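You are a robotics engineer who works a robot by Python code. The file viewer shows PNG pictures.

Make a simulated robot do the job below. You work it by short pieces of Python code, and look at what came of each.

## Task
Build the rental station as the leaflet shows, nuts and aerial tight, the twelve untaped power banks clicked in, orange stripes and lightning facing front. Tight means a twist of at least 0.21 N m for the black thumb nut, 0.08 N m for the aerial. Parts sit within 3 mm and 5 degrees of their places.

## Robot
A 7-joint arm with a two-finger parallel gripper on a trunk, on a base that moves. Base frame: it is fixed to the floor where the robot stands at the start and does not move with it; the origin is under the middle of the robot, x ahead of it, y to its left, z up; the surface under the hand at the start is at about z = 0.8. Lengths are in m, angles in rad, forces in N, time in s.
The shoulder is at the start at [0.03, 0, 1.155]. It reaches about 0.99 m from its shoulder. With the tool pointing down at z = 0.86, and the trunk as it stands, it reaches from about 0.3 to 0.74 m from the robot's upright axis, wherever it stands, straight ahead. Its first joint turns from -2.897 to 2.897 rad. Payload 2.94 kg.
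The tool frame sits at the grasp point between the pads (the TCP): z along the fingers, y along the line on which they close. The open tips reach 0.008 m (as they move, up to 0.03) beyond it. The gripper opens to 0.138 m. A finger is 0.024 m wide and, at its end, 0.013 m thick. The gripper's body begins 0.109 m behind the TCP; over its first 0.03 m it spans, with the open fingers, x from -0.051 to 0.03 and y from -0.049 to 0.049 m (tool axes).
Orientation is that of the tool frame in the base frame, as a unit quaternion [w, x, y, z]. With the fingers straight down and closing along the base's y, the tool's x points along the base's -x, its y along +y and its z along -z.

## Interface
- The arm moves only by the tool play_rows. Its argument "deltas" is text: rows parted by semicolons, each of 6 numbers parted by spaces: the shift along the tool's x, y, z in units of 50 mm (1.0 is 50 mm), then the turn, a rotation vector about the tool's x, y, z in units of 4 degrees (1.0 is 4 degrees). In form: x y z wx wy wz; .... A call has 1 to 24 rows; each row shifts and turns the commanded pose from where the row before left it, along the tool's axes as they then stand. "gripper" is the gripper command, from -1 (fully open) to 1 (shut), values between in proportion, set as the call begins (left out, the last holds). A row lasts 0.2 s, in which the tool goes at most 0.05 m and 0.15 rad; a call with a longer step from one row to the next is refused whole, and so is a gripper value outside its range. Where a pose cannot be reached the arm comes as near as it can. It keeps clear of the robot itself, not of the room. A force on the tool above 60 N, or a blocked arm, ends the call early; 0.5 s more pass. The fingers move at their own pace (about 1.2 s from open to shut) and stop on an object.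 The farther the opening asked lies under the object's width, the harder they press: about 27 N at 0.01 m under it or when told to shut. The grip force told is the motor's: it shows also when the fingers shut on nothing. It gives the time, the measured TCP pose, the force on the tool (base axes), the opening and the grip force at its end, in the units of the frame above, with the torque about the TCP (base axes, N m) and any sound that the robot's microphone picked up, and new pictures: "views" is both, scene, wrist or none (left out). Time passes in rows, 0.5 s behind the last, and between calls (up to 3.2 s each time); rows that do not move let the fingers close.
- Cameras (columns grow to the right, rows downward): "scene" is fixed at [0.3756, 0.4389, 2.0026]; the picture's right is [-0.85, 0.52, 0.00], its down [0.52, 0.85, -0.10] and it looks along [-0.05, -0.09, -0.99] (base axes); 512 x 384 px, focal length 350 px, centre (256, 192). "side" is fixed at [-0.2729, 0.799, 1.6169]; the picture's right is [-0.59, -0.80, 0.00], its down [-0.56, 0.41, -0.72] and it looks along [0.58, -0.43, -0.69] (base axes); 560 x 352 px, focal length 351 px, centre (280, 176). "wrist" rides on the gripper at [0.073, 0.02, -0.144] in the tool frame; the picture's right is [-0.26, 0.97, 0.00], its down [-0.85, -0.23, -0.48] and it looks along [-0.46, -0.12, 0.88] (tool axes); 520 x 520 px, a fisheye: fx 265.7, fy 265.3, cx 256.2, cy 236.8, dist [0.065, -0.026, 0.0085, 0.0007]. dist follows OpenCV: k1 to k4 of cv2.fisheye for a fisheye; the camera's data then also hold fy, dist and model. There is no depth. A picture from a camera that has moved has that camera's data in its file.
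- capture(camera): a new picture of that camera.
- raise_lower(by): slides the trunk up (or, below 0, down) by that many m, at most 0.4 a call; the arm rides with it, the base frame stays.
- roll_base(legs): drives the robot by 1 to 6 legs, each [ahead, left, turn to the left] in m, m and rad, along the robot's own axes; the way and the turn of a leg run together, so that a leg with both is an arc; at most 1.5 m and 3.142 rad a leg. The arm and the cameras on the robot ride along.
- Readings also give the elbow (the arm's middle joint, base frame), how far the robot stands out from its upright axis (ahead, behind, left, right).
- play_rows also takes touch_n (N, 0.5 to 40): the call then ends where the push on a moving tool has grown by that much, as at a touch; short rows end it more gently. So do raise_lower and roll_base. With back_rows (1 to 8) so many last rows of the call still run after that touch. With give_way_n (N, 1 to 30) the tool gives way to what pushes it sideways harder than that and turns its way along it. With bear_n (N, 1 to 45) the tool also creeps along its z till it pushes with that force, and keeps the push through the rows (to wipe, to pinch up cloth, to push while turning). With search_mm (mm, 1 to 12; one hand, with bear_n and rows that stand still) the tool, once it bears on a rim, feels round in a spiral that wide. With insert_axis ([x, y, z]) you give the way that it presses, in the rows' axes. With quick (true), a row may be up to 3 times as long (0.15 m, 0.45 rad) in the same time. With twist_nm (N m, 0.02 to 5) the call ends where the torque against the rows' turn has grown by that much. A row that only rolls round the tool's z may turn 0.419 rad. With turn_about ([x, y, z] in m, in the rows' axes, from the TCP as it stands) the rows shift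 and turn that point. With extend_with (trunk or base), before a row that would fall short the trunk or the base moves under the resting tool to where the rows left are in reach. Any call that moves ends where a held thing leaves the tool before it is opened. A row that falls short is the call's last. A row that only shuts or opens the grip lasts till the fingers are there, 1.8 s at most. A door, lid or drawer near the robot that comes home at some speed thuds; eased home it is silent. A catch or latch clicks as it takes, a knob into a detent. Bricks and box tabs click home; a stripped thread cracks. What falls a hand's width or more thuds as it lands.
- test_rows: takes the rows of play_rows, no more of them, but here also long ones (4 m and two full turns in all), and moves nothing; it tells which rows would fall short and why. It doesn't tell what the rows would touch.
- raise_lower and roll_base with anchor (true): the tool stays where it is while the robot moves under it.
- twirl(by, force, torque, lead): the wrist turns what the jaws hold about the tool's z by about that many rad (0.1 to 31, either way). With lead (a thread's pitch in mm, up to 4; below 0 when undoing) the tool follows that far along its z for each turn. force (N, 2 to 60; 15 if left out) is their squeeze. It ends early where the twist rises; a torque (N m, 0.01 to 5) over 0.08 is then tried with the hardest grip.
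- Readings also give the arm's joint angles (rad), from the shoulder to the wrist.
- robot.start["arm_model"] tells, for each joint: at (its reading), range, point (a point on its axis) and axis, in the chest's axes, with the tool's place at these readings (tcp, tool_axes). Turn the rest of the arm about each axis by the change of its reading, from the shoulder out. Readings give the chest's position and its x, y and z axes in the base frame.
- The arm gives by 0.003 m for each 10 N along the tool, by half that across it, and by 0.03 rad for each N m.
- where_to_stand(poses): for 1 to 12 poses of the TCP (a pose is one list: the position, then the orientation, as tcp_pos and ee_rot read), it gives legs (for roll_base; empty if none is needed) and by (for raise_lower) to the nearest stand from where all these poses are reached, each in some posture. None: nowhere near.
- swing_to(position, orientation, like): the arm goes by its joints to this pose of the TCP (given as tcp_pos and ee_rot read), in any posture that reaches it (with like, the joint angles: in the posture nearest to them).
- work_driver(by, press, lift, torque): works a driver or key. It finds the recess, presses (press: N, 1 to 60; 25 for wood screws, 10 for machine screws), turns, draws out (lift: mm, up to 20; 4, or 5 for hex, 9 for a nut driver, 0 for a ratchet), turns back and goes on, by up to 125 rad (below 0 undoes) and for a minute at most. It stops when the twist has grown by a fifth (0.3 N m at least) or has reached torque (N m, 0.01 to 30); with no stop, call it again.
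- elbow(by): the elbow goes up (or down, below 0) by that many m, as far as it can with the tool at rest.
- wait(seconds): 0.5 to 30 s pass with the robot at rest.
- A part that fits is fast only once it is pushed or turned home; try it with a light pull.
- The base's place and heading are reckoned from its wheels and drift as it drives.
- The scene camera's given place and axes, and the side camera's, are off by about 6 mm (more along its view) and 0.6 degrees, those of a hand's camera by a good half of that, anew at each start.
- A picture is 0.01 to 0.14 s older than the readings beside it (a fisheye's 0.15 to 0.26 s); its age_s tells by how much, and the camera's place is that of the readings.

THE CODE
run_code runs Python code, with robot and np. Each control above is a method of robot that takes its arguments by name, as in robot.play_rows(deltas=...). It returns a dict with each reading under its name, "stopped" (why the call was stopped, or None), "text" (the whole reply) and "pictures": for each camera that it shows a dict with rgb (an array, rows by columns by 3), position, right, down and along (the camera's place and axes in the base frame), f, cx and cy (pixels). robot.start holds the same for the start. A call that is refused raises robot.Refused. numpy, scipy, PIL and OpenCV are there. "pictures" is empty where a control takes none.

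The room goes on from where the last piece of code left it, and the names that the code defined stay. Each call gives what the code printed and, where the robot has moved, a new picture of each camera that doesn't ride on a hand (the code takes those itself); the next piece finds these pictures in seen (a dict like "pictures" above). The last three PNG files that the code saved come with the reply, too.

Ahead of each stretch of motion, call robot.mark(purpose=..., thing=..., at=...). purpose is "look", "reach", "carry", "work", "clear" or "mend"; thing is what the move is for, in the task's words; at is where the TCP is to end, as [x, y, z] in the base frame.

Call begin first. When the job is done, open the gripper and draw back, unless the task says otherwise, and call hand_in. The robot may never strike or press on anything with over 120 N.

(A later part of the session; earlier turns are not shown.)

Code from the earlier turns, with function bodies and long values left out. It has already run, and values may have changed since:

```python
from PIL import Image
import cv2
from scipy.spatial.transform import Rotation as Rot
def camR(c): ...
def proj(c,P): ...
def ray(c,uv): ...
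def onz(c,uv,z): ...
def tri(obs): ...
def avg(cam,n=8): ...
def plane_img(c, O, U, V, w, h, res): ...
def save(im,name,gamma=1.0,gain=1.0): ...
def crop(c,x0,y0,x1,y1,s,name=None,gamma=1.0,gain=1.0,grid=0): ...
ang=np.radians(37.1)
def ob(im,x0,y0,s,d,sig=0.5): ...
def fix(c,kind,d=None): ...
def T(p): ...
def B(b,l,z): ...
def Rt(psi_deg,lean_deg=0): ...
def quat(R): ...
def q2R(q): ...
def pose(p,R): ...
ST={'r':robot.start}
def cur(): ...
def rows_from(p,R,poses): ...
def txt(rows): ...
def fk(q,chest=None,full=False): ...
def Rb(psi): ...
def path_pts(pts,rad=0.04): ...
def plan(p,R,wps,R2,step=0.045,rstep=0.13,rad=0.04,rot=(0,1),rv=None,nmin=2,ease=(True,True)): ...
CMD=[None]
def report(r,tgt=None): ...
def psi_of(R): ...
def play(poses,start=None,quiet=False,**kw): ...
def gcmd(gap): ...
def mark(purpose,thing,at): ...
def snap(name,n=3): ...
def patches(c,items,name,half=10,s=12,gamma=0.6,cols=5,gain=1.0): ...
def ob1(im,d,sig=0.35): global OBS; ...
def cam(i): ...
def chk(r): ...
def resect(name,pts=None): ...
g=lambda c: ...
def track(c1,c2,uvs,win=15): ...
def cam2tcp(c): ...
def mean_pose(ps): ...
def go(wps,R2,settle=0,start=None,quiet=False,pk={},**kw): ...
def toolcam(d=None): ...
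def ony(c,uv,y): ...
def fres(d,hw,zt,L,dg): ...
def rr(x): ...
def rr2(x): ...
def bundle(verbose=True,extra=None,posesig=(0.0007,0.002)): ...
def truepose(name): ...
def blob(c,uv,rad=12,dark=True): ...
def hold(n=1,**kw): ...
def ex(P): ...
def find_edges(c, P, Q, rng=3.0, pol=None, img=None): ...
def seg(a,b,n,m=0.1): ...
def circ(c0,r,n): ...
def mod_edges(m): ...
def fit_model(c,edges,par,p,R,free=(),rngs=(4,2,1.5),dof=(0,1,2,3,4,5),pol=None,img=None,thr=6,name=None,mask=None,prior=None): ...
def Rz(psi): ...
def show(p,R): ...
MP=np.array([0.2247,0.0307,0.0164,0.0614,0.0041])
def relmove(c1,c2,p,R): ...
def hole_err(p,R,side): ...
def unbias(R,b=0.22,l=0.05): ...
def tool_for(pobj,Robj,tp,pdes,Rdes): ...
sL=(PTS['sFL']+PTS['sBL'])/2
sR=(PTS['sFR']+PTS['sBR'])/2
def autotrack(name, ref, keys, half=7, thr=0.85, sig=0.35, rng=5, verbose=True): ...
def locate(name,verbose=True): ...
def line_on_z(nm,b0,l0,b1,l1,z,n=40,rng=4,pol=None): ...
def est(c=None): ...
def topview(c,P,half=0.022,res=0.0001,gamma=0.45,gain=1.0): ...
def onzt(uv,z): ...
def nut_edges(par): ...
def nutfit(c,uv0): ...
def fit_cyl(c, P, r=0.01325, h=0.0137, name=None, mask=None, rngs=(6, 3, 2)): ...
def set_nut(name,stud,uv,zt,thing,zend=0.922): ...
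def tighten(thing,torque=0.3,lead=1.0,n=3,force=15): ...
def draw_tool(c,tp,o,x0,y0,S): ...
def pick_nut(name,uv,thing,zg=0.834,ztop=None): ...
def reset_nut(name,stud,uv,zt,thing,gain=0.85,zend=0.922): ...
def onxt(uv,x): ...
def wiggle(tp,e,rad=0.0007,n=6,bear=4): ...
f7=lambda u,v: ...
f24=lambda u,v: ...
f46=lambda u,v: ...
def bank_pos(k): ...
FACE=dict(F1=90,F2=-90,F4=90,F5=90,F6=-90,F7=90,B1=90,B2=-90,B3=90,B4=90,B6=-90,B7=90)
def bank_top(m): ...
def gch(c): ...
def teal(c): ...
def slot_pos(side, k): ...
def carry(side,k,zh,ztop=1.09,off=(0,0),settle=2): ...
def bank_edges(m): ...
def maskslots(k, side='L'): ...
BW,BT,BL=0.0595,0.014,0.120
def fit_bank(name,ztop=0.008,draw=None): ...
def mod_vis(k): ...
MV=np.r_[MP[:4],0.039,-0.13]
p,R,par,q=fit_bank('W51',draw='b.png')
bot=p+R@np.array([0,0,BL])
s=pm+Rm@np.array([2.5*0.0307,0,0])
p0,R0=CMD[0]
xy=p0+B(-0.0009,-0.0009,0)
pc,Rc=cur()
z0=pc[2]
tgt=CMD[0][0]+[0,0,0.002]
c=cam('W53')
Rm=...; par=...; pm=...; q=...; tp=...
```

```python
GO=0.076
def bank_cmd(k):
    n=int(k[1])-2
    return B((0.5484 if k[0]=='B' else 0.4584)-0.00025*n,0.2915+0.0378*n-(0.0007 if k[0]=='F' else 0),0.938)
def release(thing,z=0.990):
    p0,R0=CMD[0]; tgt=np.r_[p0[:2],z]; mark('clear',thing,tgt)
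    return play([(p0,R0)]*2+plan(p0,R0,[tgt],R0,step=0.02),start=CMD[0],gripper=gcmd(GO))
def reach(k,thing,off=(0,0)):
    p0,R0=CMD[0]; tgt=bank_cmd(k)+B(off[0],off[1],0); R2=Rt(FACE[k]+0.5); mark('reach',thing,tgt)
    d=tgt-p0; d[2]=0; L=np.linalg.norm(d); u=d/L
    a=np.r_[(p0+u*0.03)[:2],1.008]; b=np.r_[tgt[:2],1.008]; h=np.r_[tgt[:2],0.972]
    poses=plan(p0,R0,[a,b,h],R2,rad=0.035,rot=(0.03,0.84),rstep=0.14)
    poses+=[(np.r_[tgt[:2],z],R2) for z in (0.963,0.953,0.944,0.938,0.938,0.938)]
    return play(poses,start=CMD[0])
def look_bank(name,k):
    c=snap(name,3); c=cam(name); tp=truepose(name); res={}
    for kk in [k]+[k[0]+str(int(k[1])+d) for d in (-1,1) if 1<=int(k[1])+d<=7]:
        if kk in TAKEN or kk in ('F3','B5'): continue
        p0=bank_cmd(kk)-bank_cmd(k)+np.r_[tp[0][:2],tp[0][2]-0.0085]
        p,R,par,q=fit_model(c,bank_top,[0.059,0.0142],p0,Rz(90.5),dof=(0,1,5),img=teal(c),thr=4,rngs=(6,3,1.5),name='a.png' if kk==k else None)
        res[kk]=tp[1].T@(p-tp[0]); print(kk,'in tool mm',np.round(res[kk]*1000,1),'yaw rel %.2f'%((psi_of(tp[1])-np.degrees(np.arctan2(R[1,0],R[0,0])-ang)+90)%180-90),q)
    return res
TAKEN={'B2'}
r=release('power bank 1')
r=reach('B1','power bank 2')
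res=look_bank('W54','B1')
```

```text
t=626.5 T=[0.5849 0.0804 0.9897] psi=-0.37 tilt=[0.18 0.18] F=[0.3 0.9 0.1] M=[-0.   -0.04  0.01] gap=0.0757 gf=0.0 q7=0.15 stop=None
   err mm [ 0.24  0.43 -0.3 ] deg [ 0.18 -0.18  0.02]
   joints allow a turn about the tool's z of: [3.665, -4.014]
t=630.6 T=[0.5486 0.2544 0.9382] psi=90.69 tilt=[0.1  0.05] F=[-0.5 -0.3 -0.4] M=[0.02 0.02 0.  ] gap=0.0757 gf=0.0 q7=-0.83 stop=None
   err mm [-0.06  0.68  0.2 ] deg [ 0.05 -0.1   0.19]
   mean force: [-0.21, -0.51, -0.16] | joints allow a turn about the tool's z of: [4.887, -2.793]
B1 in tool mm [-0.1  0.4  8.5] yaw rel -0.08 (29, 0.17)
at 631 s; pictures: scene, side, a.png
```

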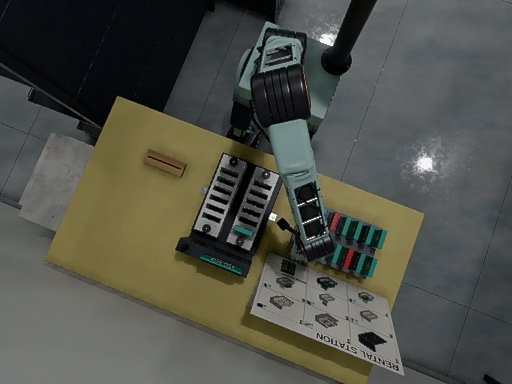

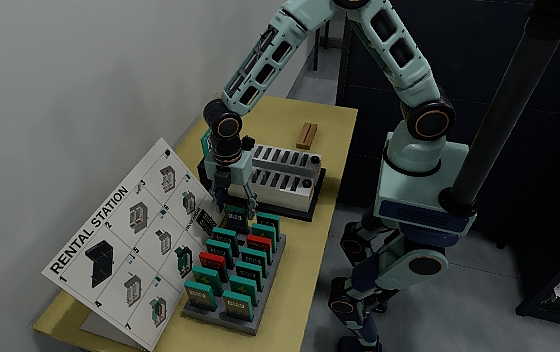

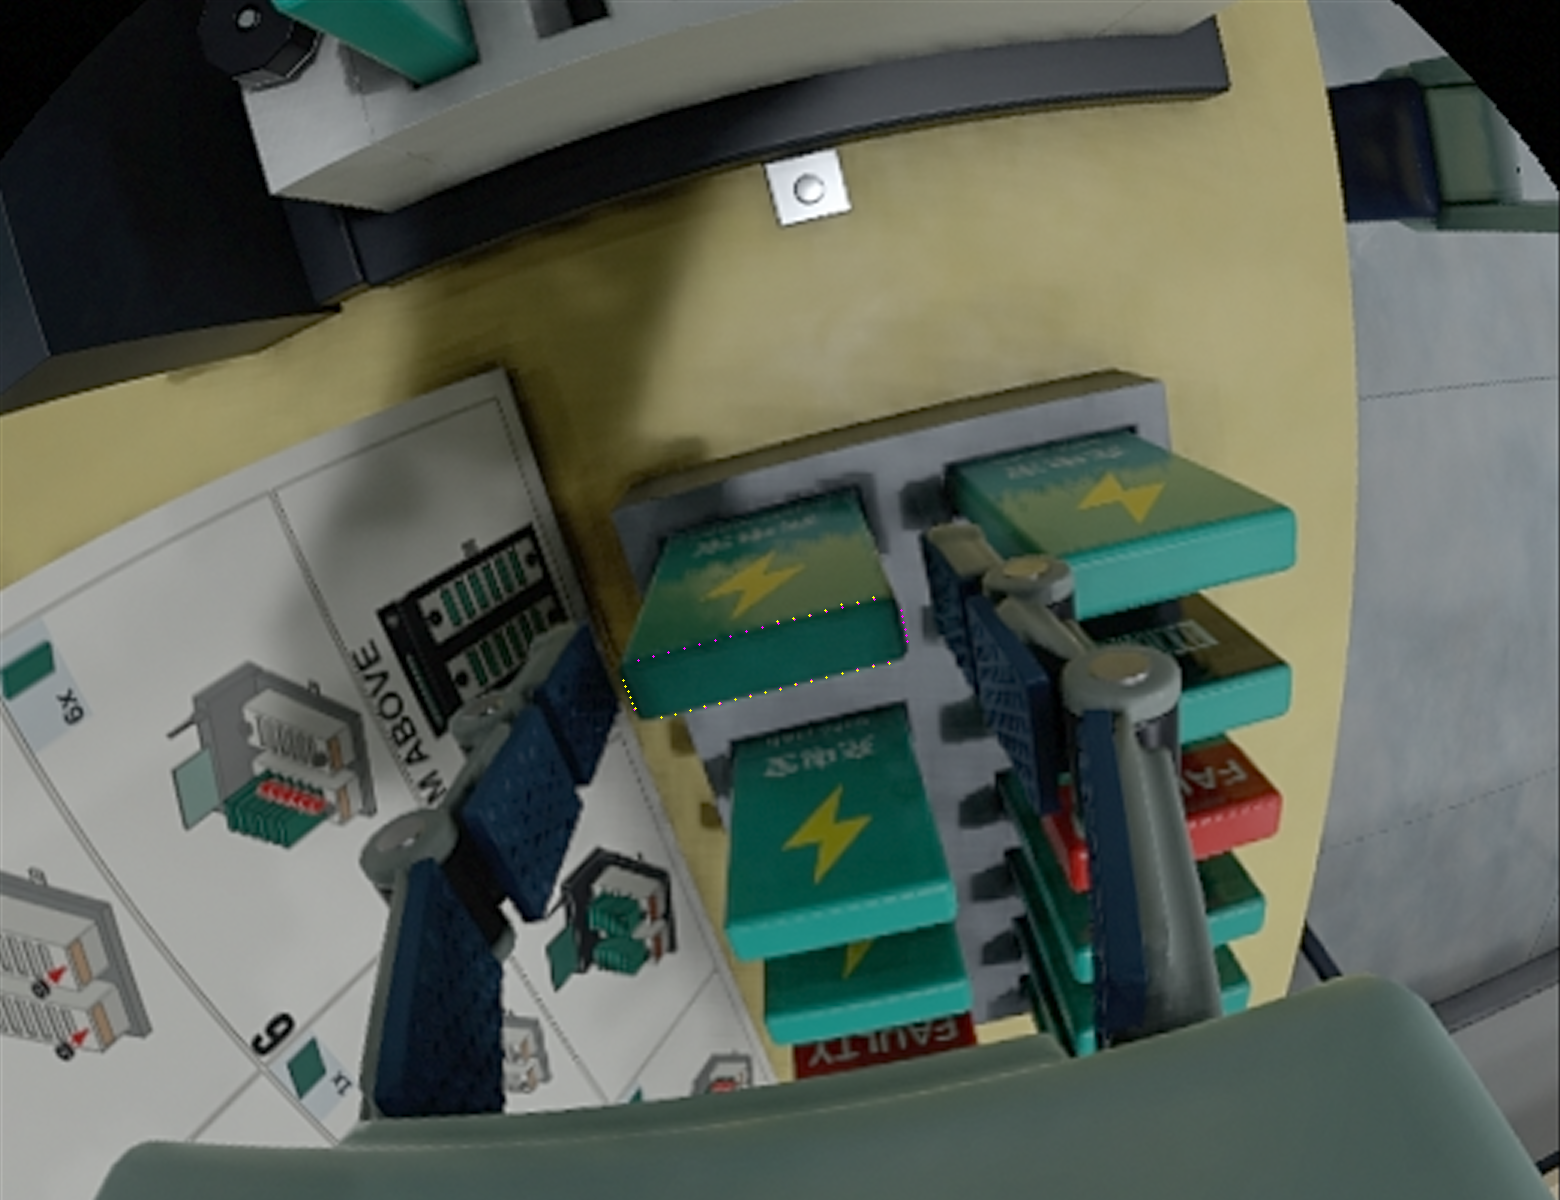

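```python
def grip_carry(kb,side,k,thing,off=(-0.0007,-0.0007),ztop=1.092,zh=1.030):
    r=hold(1,gripper=gcmd(0.045))
    assert 0.056<r['finger_gap']<0.0615 and not r['stopped']
    TAKEN.add(kb); s,_=slot_pos(side,k); mark('carry',thing,np.r_[s[:2],zh])
    return carry(side,k,zh,ztop=ztop,off=off)
def measure(name,side,k,draw=True):
    c=snap(name,4); c=cam(name); tp=truepose(name); c0,yaw=(sL,-0.4) if side=='L' else (sR,0.07)
    p0=np.r_[c0[:2],0.8895]; R0=Rz(yaw)
    def pr(p,R,pp): return np.r_[(p[2]-0.8893)/0.001*0.3,Rot.from_matrix(R0.T@R).as_rotvec()[2]/0.003*0.3]
    pm,Rm,par,q=fit_model(c,mod_vis(k),MV,p0,R0,pol=1.0,dof=(0,1,2,5),prior=pr,rngs=(3.5,2,1.5))
    p,R,par,q2=fit_bank(name)
    bot=p+R@np.array([0,0,BL]); s=pm+Rm@np.array([(k-2.5)*0.0307,0,0]); e=bot-s
    dy=psi_of(R)-np.degrees(np.arctan2(Rm[1,0],Rm[0,0])-ang)
    print('module',show(pm,Rm),q,'| bank in tool',np.round(tp[1].T@(p-tp[0])*1000,1),np.degrees(Rot.from_matrix(tp[1].T@R).as_rotvec()).round(2),'w %.4f'%par[0],q2)
    print('bottom-slot mm',np.round(T(e)*1000,2),'axis deg',np.degrees(T(R[:,2])[:2]).round(2),'dyaw %.2f'%dy)
    if draw:
        S=5; x0,y0=160,60; o=crop(c,x0,y0,350,260,S,gamma=0.7).copy()
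        for P,col in ((mod_vis(k)(MV)[0]@Rm.T+pm,(255,0,255)),(bank_edges(par)[0]@R.T+p,(255,255,0))):
            for u in proj(c,P): cv2.circle(o,(int(round((u[0]-x0)*S)),int(round((u[1]-y0)*S))),1,col,-1)
        Image.fromarray(o).save('b.png')
    return dict(e=e,R=R,dyaw=dy)
MV=np.array([0.2247,0.0307,0.0165,0.0612,0.0388,-0.13])
r=grip_carry('B1','L',4,'power bank 2')
M=measure('W55','L',4)
```

```text
t=631.4 T=[0.5487 0.2543 0.9382] psi=90.69 tilt=[0.1  0.05] F=[0.3 0.2 0.1] M=[-0.05 -0.01 -0.01] gap=0.0600 gf=27.2 q7=-0.83 stop=None
   err mm [0.02 0.62 0.2 ] deg [ 0.05 -0.1   0.19]
   mean force: [-0.07, -0.08, 0.3] | joints allow a turn about the tool's z of: [4.887, -2.793]
t=635.7 T=[0.5549 0.0804 1.029 ] psi=-0.12 tilt=[0.29 0.14] F=[ 0.1 -0.2 -1. ] M=[-0.01  0.01  0.  ] gap=0.0600 gf=27.2 q7=0.18 stop=None
   err mm [ 0.82  0.08 -1.  ] deg [ 0.14 -0.29  0.28]
   mean force: [0.19, 0.77, -1.63] | joints allow a turn about the tool's z of: [2.967, -4.014]
module [0.5075 0.0819 0.8902] yaw -0.38 tilt(b,l of up) [0. 0.] (192, 0.1) | bank in tool [-0.   0.1  8. ] [-0.22  0.25  0.02] w 0.0571 (66, 0.11)
bottom-slot mm [ 1.48 -0.26 10.59] axis deg [-0.03  0.32] dyaw 0.36
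at 636 s; pictures: scene, side, b.png
```

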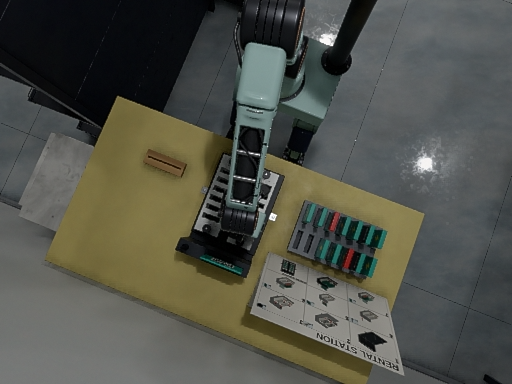

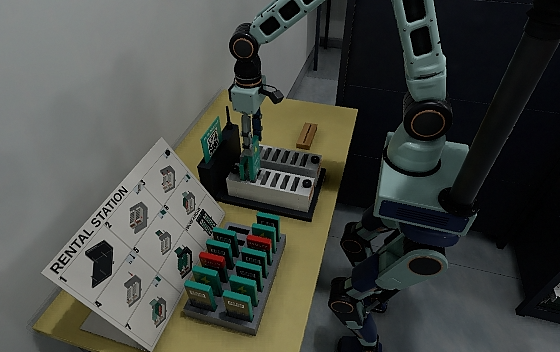

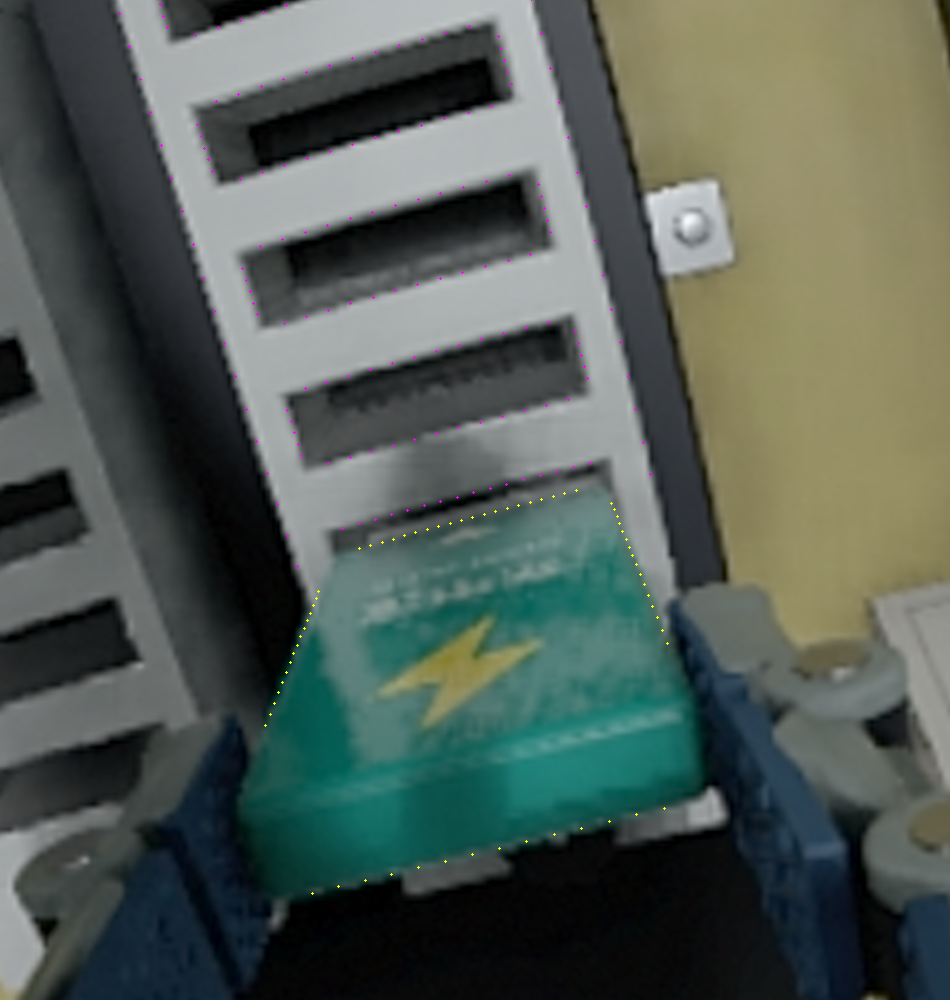

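```python
def insert(M,thing,zend=0.9540,tn=8):
    p0,R0=CMD[0]; e=M['e'].copy(); e[2]=0; e=e-B(0.0003,0,0)
    xy=p0-e; R2=Rot.from_rotvec([0,0,-np.radians(M['dyaw'])]).as_matrix()@R0
    tgt=np.r_[xy[:2],zend]; mark('work',thing,tgt)
    zs=np.linspace(p0[2]-0.009,zend,7)
    poses=[(np.r_[(p0-0.75*e)[:2],p0[2]-0.002],R2),(np.r_[xy[:2],p0[2]-0.005],R2)]+[(np.r_[xy[:2],z],R2) for z in zs]
    r=play(poses,start=CMD[0],touch_n=tn)
    if r['stopped']: CMD[0]=(np.r_[xy[:2],r['tcp_pos'][2]],R2)
    return r
def pull(thing):
    z0=ST['r']['tcp_pos'][2]; tgt=np.r_[CMD[0][0][:2],z0+0.002]; mark('work',thing,tgt)
    r=play([(tgt,CMD[0][1])]*3,start=CMD[0]); f=r['mean force'] if 'mean force' in r else r['wrist_force']
    print('rise mm %.2f'%((r['tcp_pos'][2]-z0)*1000),'Fz',f[2]); return r,r['tcp_pos'][2]-z0,f[2]
r=insert(M,'power bank 2')
if 'snap' in r['text']: r,dz,fz=pull('power bank 2')
print([k for k in r])
```

```text
t=639.8 T=[0.5525 0.0822 0.9579] psi=-0.38 tilt=[ 0.36 -0.  ] F=[ 3.   1.8 -1.3] M=[-0.07 -0.04  0.03] gap=0.0600 gf=27.0 q7=0.21 stop=stopped in row 9: the force on the tool changed by as much as was asked; the commanded pose now lies on the row's line, as far along as the tool got
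   err mm [-0.46  1.55  3.9 ] deg [-0.   -0.36  0.39]
   joints allow a turn about the tool's z of: [3.84, -4.014] | heard: snap | stopped in row 9: the force on the tool changed by as much as was asked; the commanded pose now lies on the row's line, as far along as the tool got
t=640.4 T=[0.5525 0.0822 0.9579] psi=-0.38 tilt=[ 0.36 -0.  ] F=[ 1.8  1.6 -7. ] M=[-0.08 -0.07  0.04] gap=0.0600 gf=27.4 q7=0.21 stop=None
   err mm [-0.46  1.55 -2.  ] deg [-0.   -0.36  0.39]
   mean force: [2.27, 3.22, -6.75] | joints allow a turn about the tool's z of: [3.84, -4.014]
rise mm 0.00 Fz -6.75
['stopped', 'text', 'time_s', 'tcp_pos', 'ee_rot', 'wrist_force', 'mean force', 'wrist_torque', 'finger_gap', 'gripper_force', 'joint angles', 'elbow', "joints allow a turn about the tool's z of", 'trunk travel left (down, up)', 'robot x, y, heading', 'stands out', 'chest position', 'chest axes', 'pictures']
at 640 s; pictures: scene, side
```

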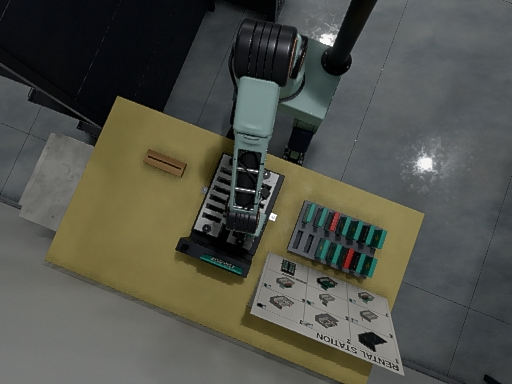

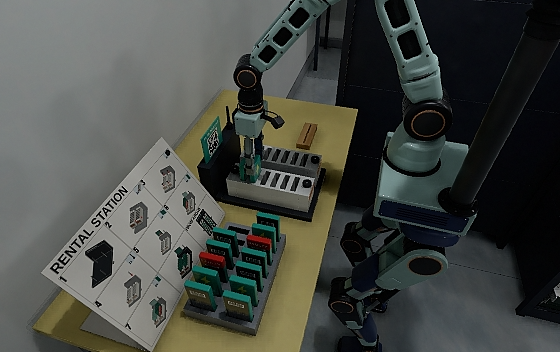

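```python
def lightning(name):
    # yellow pixels on the face of the bank between the fingers
    c=cam(name); tp=truepose(name)
    I=plane_img(c,tp[0]+tp[1]@np.array([0.007,-0.022,0.014]),tp[1][:,1],tp[1][:,2],0.044,0.06,0.0005)
    a=I.astype(float); dark=(a.max(2)<45).mean(); yel=((a[...,0]>a[...,2]*1.6+5)&(a[...,0]>0.85*a[...,1])).mean(); te=((a[...,1]>a[...,0]*1.15)).mean()
    print('face: yellow %.2f teal %.2f dark %.2f'%(yel,te,dark)); return yel,te,dark
for n in ('W49','W54','W55'): lightning(n)
r=release('power bank 2')
r=reach('B3','power bank 3')
res=look_bank('W56','B3'); y=lightning('W56')
if abs(res['B3'][0])<0.003 and abs(res['B3'][1])<0.002 and y[0]>0.02 and y[1]>0.4:
    r=grip_carry('B3','L',3,'power bank 3',off=(-0.0015,-0.0007))
    M=measure('W57','L',3)
```

```text
face: yellow 0.00 teal 1.00 dark 1.00
face: yellow 0.17 teal 0.84 dark 0.29
face: yellow 0.08 teal 0.90 dark 0.00
t=643.0 T=[0.5547 0.0819 0.9897] psi=-0.48 tilt=[ 0.36 -0.  ] F=[ 0.  -1.3  0.4] M=[ 0.05  0.03 -0.03] gap=0.0759 gf=0.0 q7=0.20 stop=None
   err mm [ 1.72  1.28 -0.3 ] deg [-0.   -0.36  0.28]
   joints allow a turn about the tool's z of: [3.84, -4.014]
t=647.3 T=[0.5462 0.331  0.9372] psi=90.69 tilt=[0.26 0.  ] F=[ 0.3  0.8 -0.1] M=[-0.03  0.01  0.01] gap=0.0759 gf=0.1 q7=-0.67 stop=None
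   err mm [-1.92  1.71 -0.8 ] deg [ 0.   -0.26  0.19]
   mean force: [-0.05, -0.06, 0.09] | joints allow a turn about the tool's z of: [4.712, -2.793]
B3 in tool mm [ 1.2 -0.5  8.5] yaw rel 0.32 (33, 0.27)
B4 in tool mm [-37.   -1.2   8.6] yaw rel -1.88 (36, 0.43)
face: yellow 0.08 teal 0.91 dark 0.43
t=648.1 T=[0.5464 0.331  0.9375] psi=90.69 tilt=[0.2 0.1] F=[0.3 0.4 0.9] M=[ 0.04  0.01 -0.02] gap=0.0600 gf=27.2 q7=-0.67 stop=None
   err mm [-1.78  1.73 -0.5 ] deg [ 0.1  -0.2   0.19]
   mean force: [-0.17, 0.03, 0.18] | joints allow a turn about the tool's z of: [4.712, -2.793]
t=652.5 T=[0.522  0.0825 1.0299] psi=-0.01 tilt=[0.04 0.11] F=[-0.6  0.4 -1.2] M=[ 0.02 -0.    0.01] gap=0.0600 gf=27.0 q7=0.19 stop=None
   err mm [-0.59  1.93 -0.1 ] deg [ 0.11 -0.04  0.39]
   mean force: [0.05, 0.22, -2.17] | joints allow a turn about the tool's z of: [2.967, -4.189]
module [0.5079 0.0819 0.8906] yaw -0.39 tilt(b,l of up) [0. 0.] (152, 0.12) | bank in tool [1.  0.3 8. ] [-0.13  0.32  0.02] w 0.0570 (66, 0.09)
bottom-slot mm [-1.61  0.62 12.16] axis deg [-0.42  0.22] dyaw 0.42
at 652 s; pictures: scene, side, a.png, b.png
```

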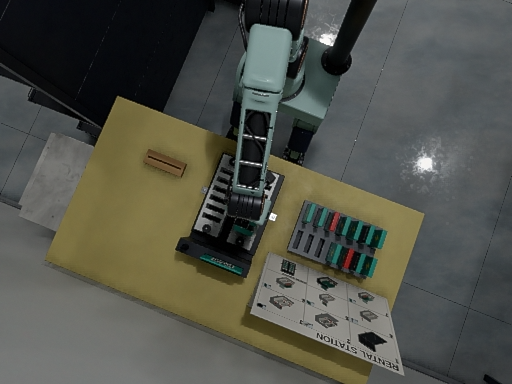

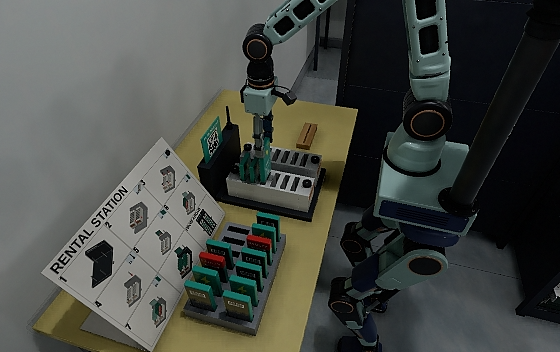

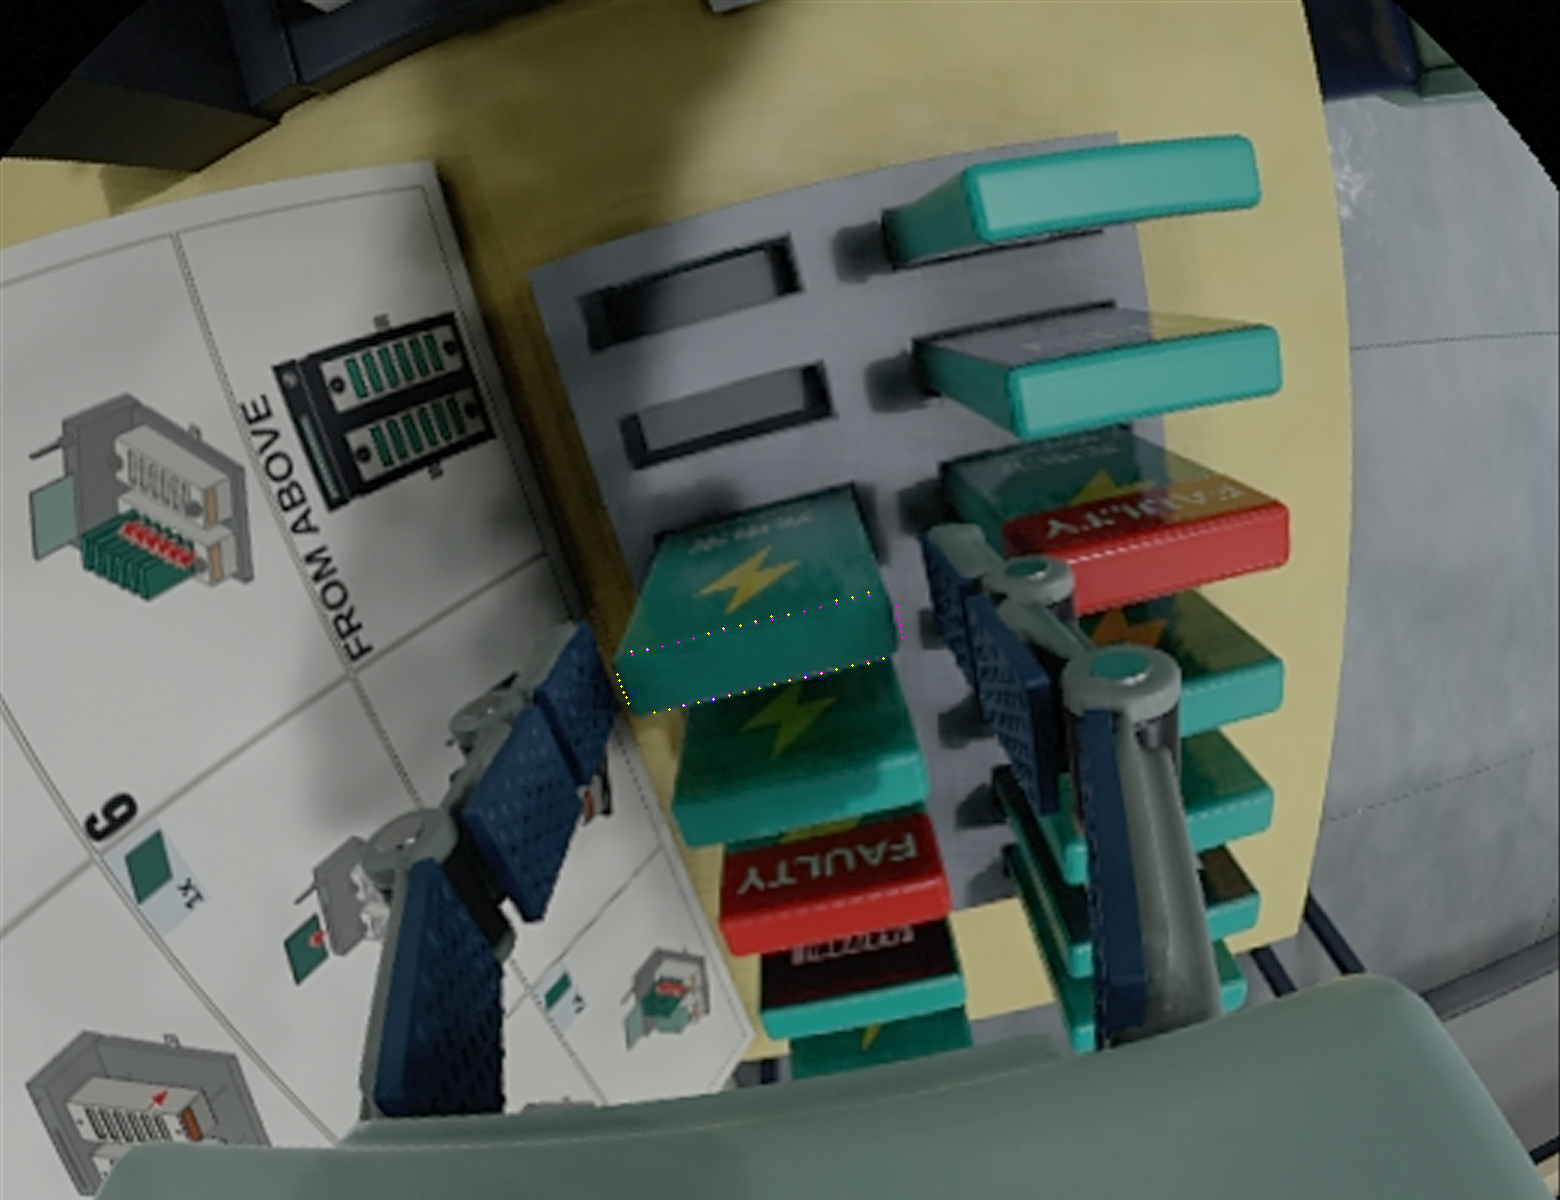

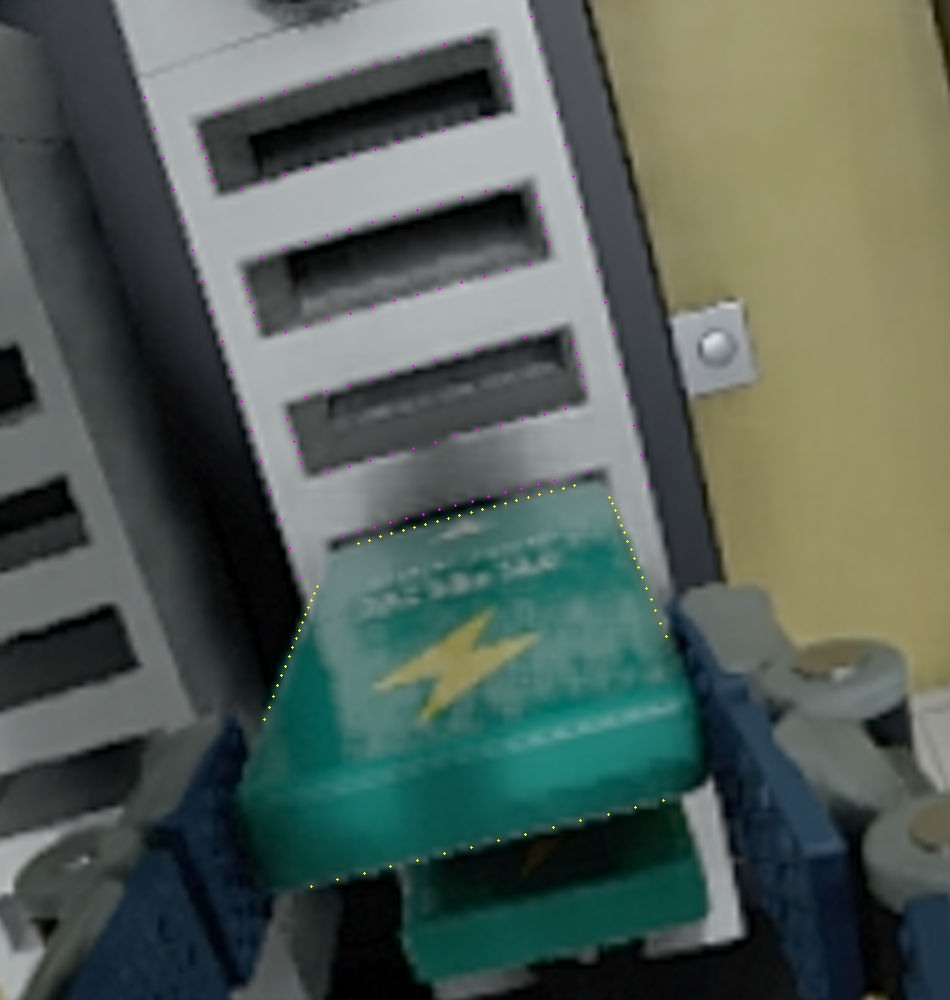

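```python
r=insert(M,'power bank 3')
if 'snap' in r['text']: r,dz,fz=pull('power bank 3')
```

```text
t=656.5 T=[0.5235 0.0821 0.9578] psi=-0.48 tilt=[0.04 0.11] F=[-0.6  4.  -1.7] M=[-0.01 -0.06  0.04] gap=0.0600 gf=27.0 q7=0.22 stop=stopped in row 9: the force on the tool changed by as much as was asked; the commanded pose now lies on the row's line, as far along as the tool got
   err mm [-1.03  2.19  3.8 ] deg [ 0.11 -0.04  0.33]
   joints allow a turn about the tool's z of: [3.84, -4.189] | heard: snap | stopped in row 9: the force on the tool changed by as much as was asked; the commanded pose now lies on the row's line, as far along as the tool got
t=657.1 T=[0.5235 0.0821 0.9578] psi=-0.48 tilt=[0.04 0.11] F=[ 0.2  4.  -6.9] M=[ 0.02 -0.04  0.  ] gap=0.0600 gf=26.6 q7=0.22 stop=None
   err mm [-1.03  2.19 -2.  ] deg [ 0.11 -0.04  0.33]
   mean force: [-2.41, 3.49, -5.37] | joints allow a turn about the tool's z of: [3.84, -4.189]
rise mm 0.00 Fz -5.37
at 657 s; pictures: scene, side
```

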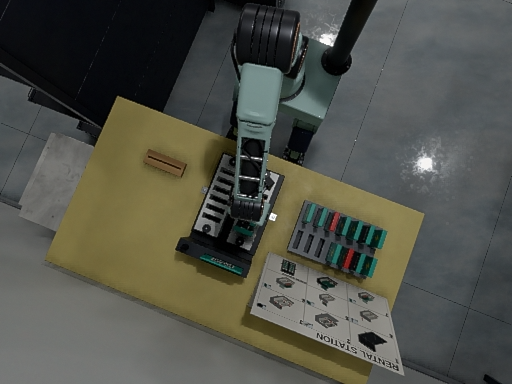

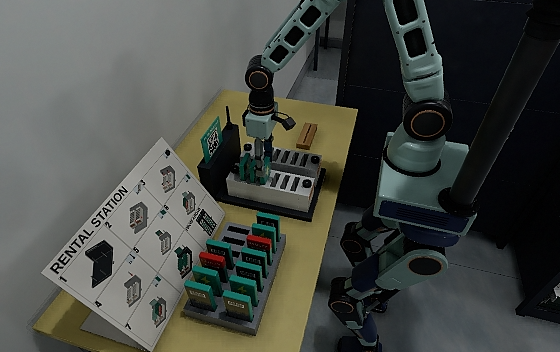

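```python
def fetch(prev,kb,side,k,n,off=(-0.0005,-0.0007),ztop=1.092):
    r=release('power bank %d'%prev); th='power bank %d'%(prev+1)
    r=reach(kb,th)
    res=look_bank('W%d'%n,kb); y=lightning('W%d'%n)
    if abs(res[kb][0])<0.003 and abs(res[kb][1])<0.002 and y[0]>0.02 and y[1]>0.4:
        r=grip_carry(kb,side,k,th,off=off,ztop=ztop)
        return measure('W%d'%(n+1),side,k)
M=fetch(3,'B4','L',2,58)
```

```text
t=659.5 T=[0.5245 0.0811 0.9919] psi=-0.48 tilt=[0. 0.] F=[1.  0.4 0.3] M=[-0.01 -0.03  0.01] gap=0.0758 gf=0.0 q7=0.21 stop=None
   err mm [-0.03  1.19  1.9 ] deg [0.   0.   0.33]
   joints allow a turn about the tool's z of: [3.84, -4.189]
t=663.9 T=[0.5473 0.3693 0.9386] psi=90.33 tilt=[0.31 0.15] F=[ 1.  -0.5  0.2] M=[-0.03 -0.01 -0.01] gap=0.0758 gf=0.2 q7=-0.60 stop=None
   err mm [-0.63  2.25  0.6 ] deg [ 0.15 -0.31 -0.17]
   mean force: [-0.34, -0.14, 0.16] | joints allow a turn about the tool's z of: [4.538, -2.793]
B4 in tool mm [0.7 0.5 8.5] yaw rel -0.25 (27, 0.1)
face: yellow 0.08 teal 0.90 dark 0.53
t=664.7 T=[0.5473 0.3694 0.9386] psi=90.79 tilt=[0.31 0.16] F=[ 0.1  0.  -0.3] M=[-0.   -0.02 -0.01] gap=0.0599 gf=27.0 q7=-0.61 stop=None
   err mm [-0.57  2.32  0.6 ] deg [ 0.15 -0.31  0.3 ]
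   mean force: [-0.1, 0.1, -0.36] | joints allow a turn about the tool's z of: [4.538, -2.793]
t=669.0 T=[0.4921 0.0824 1.0306] psi=-0.12 tilt=[0.29 0.14] F=[-0.   0.1 -1.2] M=[-0.02 -0.01  0.  ] gap=0.0599 gf=27.2 q7=0.20 stop=None
   err mm [-0.79  1.64  0.6 ] deg [ 0.14 -0.29  0.28]
   mean force: [0.33, -0.19, -1.7] | joints allow a turn about the tool's z of: [2.793, -3.316]
module [0.5052 0.0821 0.8904] yaw -0.42 tilt(b,l of up) [0. 0.] (111, 0.16) | bank in tool [0.9 0.2 8. ] [-0.44  0.17  0.08] w 0.0568 (66, 0.1)
bottom-slot mm [ 0.55  1.86 13.13] axis deg [0.1 0.5] dyaw 0.21
at 669 s; pictures: scene, side, a.png, b.png
```

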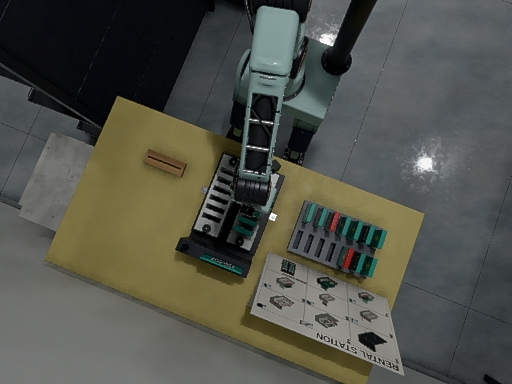

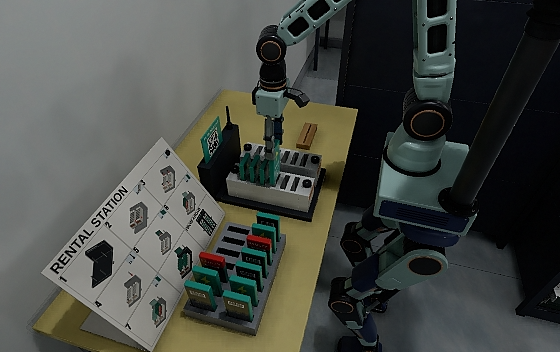

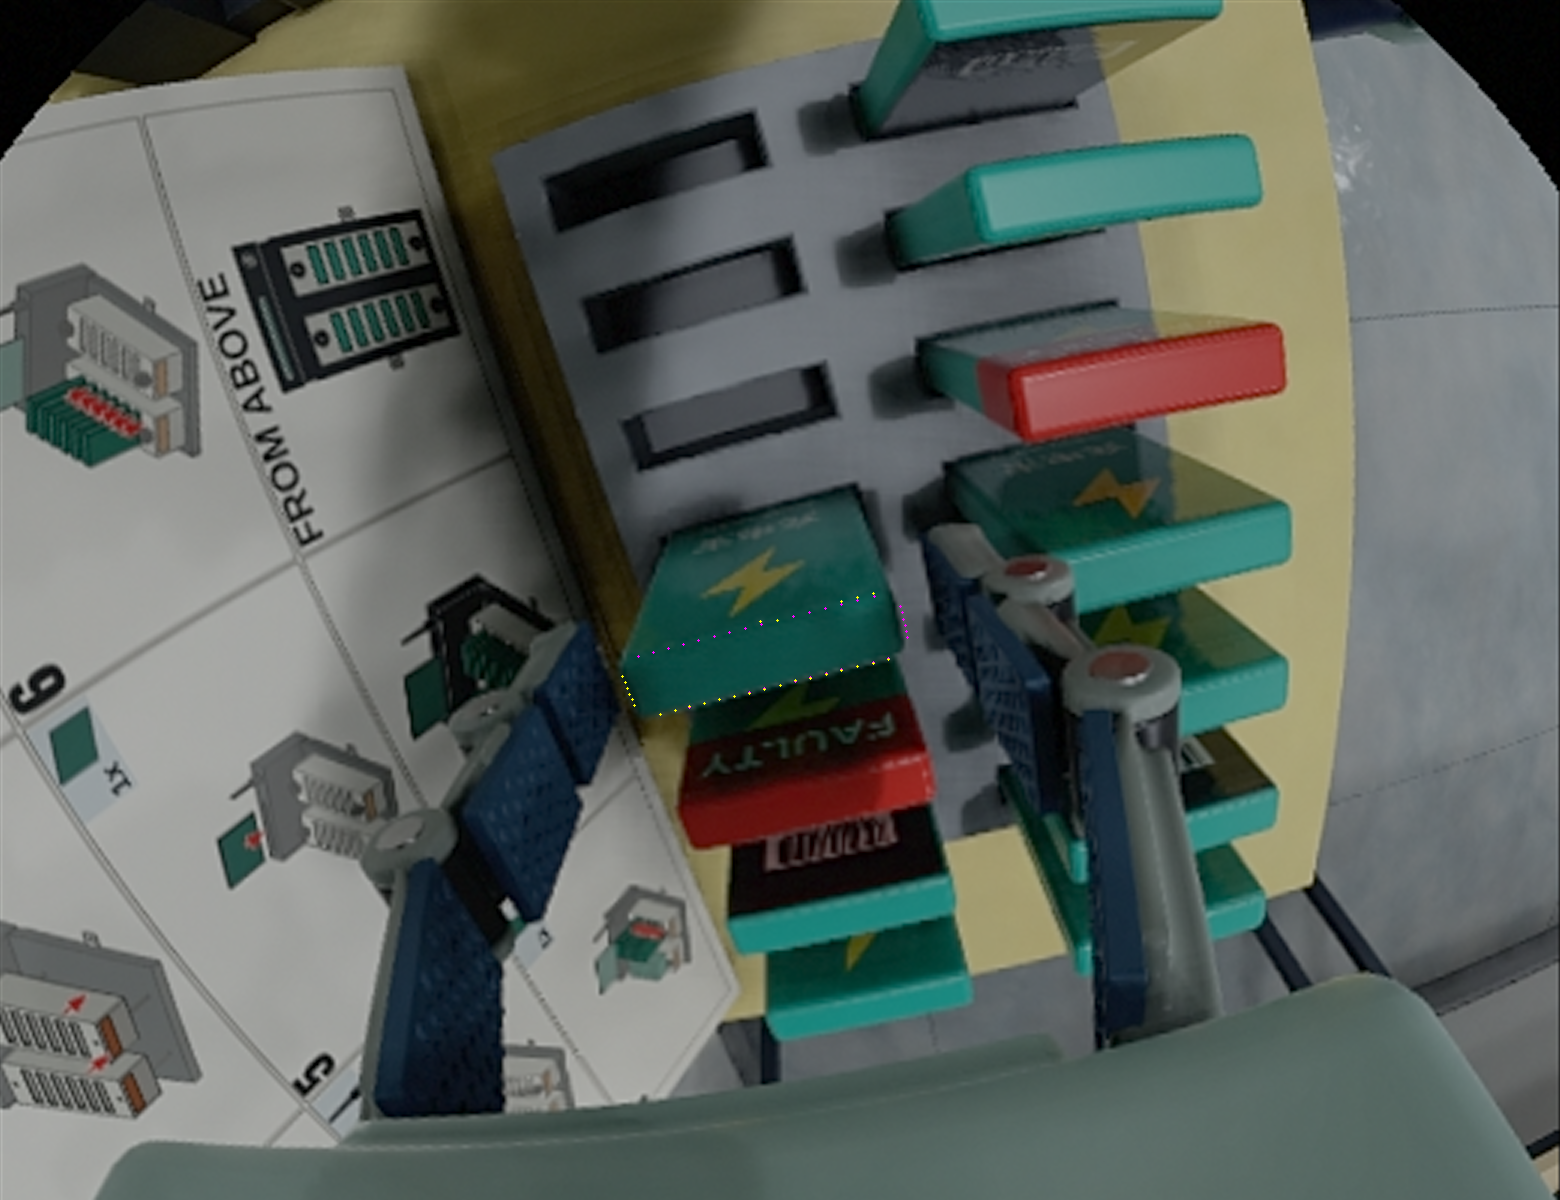

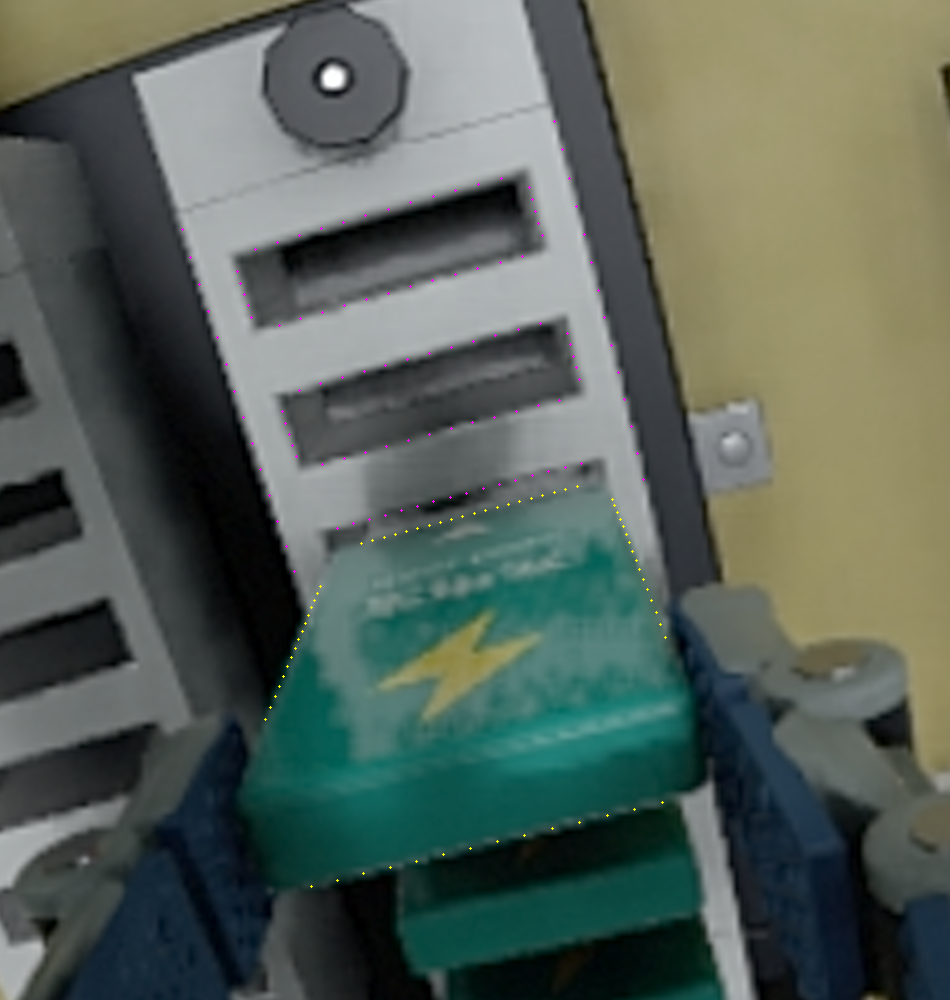

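```python
r=insert(M,'power bank 4')
if 'snap' in r['text']: r,dz,fz=pull('power bank 4')
```

```text
t=673.1 T=[0.4913 0.082  0.9598] psi=-0.74 tilt=[ 0.11 -0.04] F=[-1.1  3.   0.7] M=[-0.07  0.02 -0.01] gap=0.0599 gf=27.3 q7=0.24 stop=stopped in row 9: the force on the tool changed by as much as was asked; the commanded pose now lies on the row's line, as far along as the tool got
   err mm [-1.34  3.11  5.8 ] deg [-0.04 -0.11 -0.13]
   joints allow a turn about the tool's z of: [3.84, -4.189] | heard: snap | stopped in row 9: the force on the tool changed by as much as was asked; the commanded pose now lies on the row's line, as far along as the tool got
t=673.7 T=[0.4913 0.082  0.9599] psi=-0.74 tilt=[ 0.11 -0.04] F=[ 0.1  3.2 -5.5] M=[-0.03 -0.03 -0.02] gap=0.0599 gf=26.9 q7=0.24 stop=None
   err mm [-1.34  3.11 -1.9 ] deg [-0.04 -0.11 -0.13]
   mean force: [-1.67, 2.09, -4.66] | joints allow a turn about the tool's z of: [3.84, -4.189]
rise mm 0.10 Fz -4.66
at 674 s; pictures: scene, side
```

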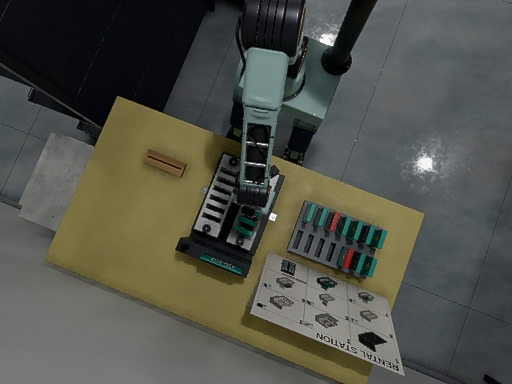

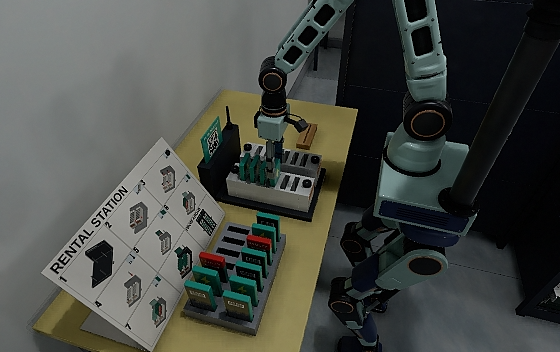

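```python
def depth(name,side,k):
    c=snap(name,3); c=cam(name); tp=truepose(name); c0,yaw=(sL,-0.4) if side=='L' else (sR,0.07)
    pm,Rm,par,q=fit_model(c,mod_vis(k),MV,np.r_[c0[:2],0.8895],Rz(yaw),pol=1.0,dof=(0,1,2,5),rngs=(4,2,1.5))
    d=T(tp[0]-pm-Rm@[(k-2.5)*0.0307,0,0]); print('tcp-slot mm',np.round(d*1000,1),q); return d
d=depth('W60','L',2)
if d[2]<0.0700: M=fetch(4,'F1','L',1,61)
```

```text
tcp-slot mm [ 0.3 -0.1 70. ] (111, 0.2)
t=676.0 T=[0.4911 0.0794 0.9889] psi=-0.74 tilt=[0.25 0.03] F=[-0.1 -0.7 -0.1] M=[0.02 0.02 0.02] gap=0.0763 gf=0.1 q7=0.22 stop=None
   err mm [-1.55  0.51 -1.1 ] deg [ 0.03 -0.25 -0.13]
   joints allow a turn about the tool's z of: [2.967, -4.189]
t=680.2 T=[0.4576 0.253  0.9362] psi=90.18 tilt=[0.05 0.15] F=[ 0.4  0.4 -0.1] M=[ 0.03 -0.01  0.03] gap=0.0763 gf=0.0 q7=-0.69 stop=None
   err mm [-1.03 -0.04 -1.8 ] deg [ 0.15 -0.05 -0.32]
   mean force: [0.07, 0.09, -0.46] | joints allow a turn about the tool's z of: [4.887, -2.967]
F1 in tool mm [ 0.1 -0.2  8.5] yaw rel -0.30 (31, 0.2)
F2 in tool mm [-38.2  -0.8   8.7] yaw rel -0.48 (42, 0.21)
face: yellow 0.16 teal 0.84 dark 0.37
t=681.0 T=[0.4579 0.253  0.9362] psi=90.18 tilt=[0.05 0.15] F=[ 0.4 -0.1  0.2] M=[ 0.03 -0.05  0.01] gap=0.0601 gf=27.1 q7=-0.69 stop=None
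   err mm [-0.75  0.   -1.8 ] deg [ 0.15 -0.05 -0.32]
   mean force: [0.26, 0.2, 0.18] | joints allow a turn about the tool's z of: [4.887, -2.967]
t=685.3 T=[0.4595 0.0824 1.0288] psi=-0.52 tilt=[0.04 0.11] F=[-0.1 -0.1 -1.1] M=[-0.01 -0.01 -0.01] gap=0.0601 gf=27.4 q7=0.21 stop=None
   err mm [-2.72  1.4  -1.2 ] deg [ 0.11 -0.04 -0.12]
   mean force: [-0.57, 0.41, -1.79] | joints allow a turn about the tool's z of: [2.793, -3.142]
module [0.506  0.0817 0.8911] yaw -0.32 tilt(b,l of up) [0. 0.] (72, 0.1) | bank in tool [0.3 0.4 8. ] [ 0.15  0.58 -0.02] w 0.0574 (66, 0.1)
bottom-slot mm [-1.19  0.87  9.96] axis deg [-0.47 -0.04] dyaw -0.20
at 685 s; pictures: scene, side, a.png, b.png
```

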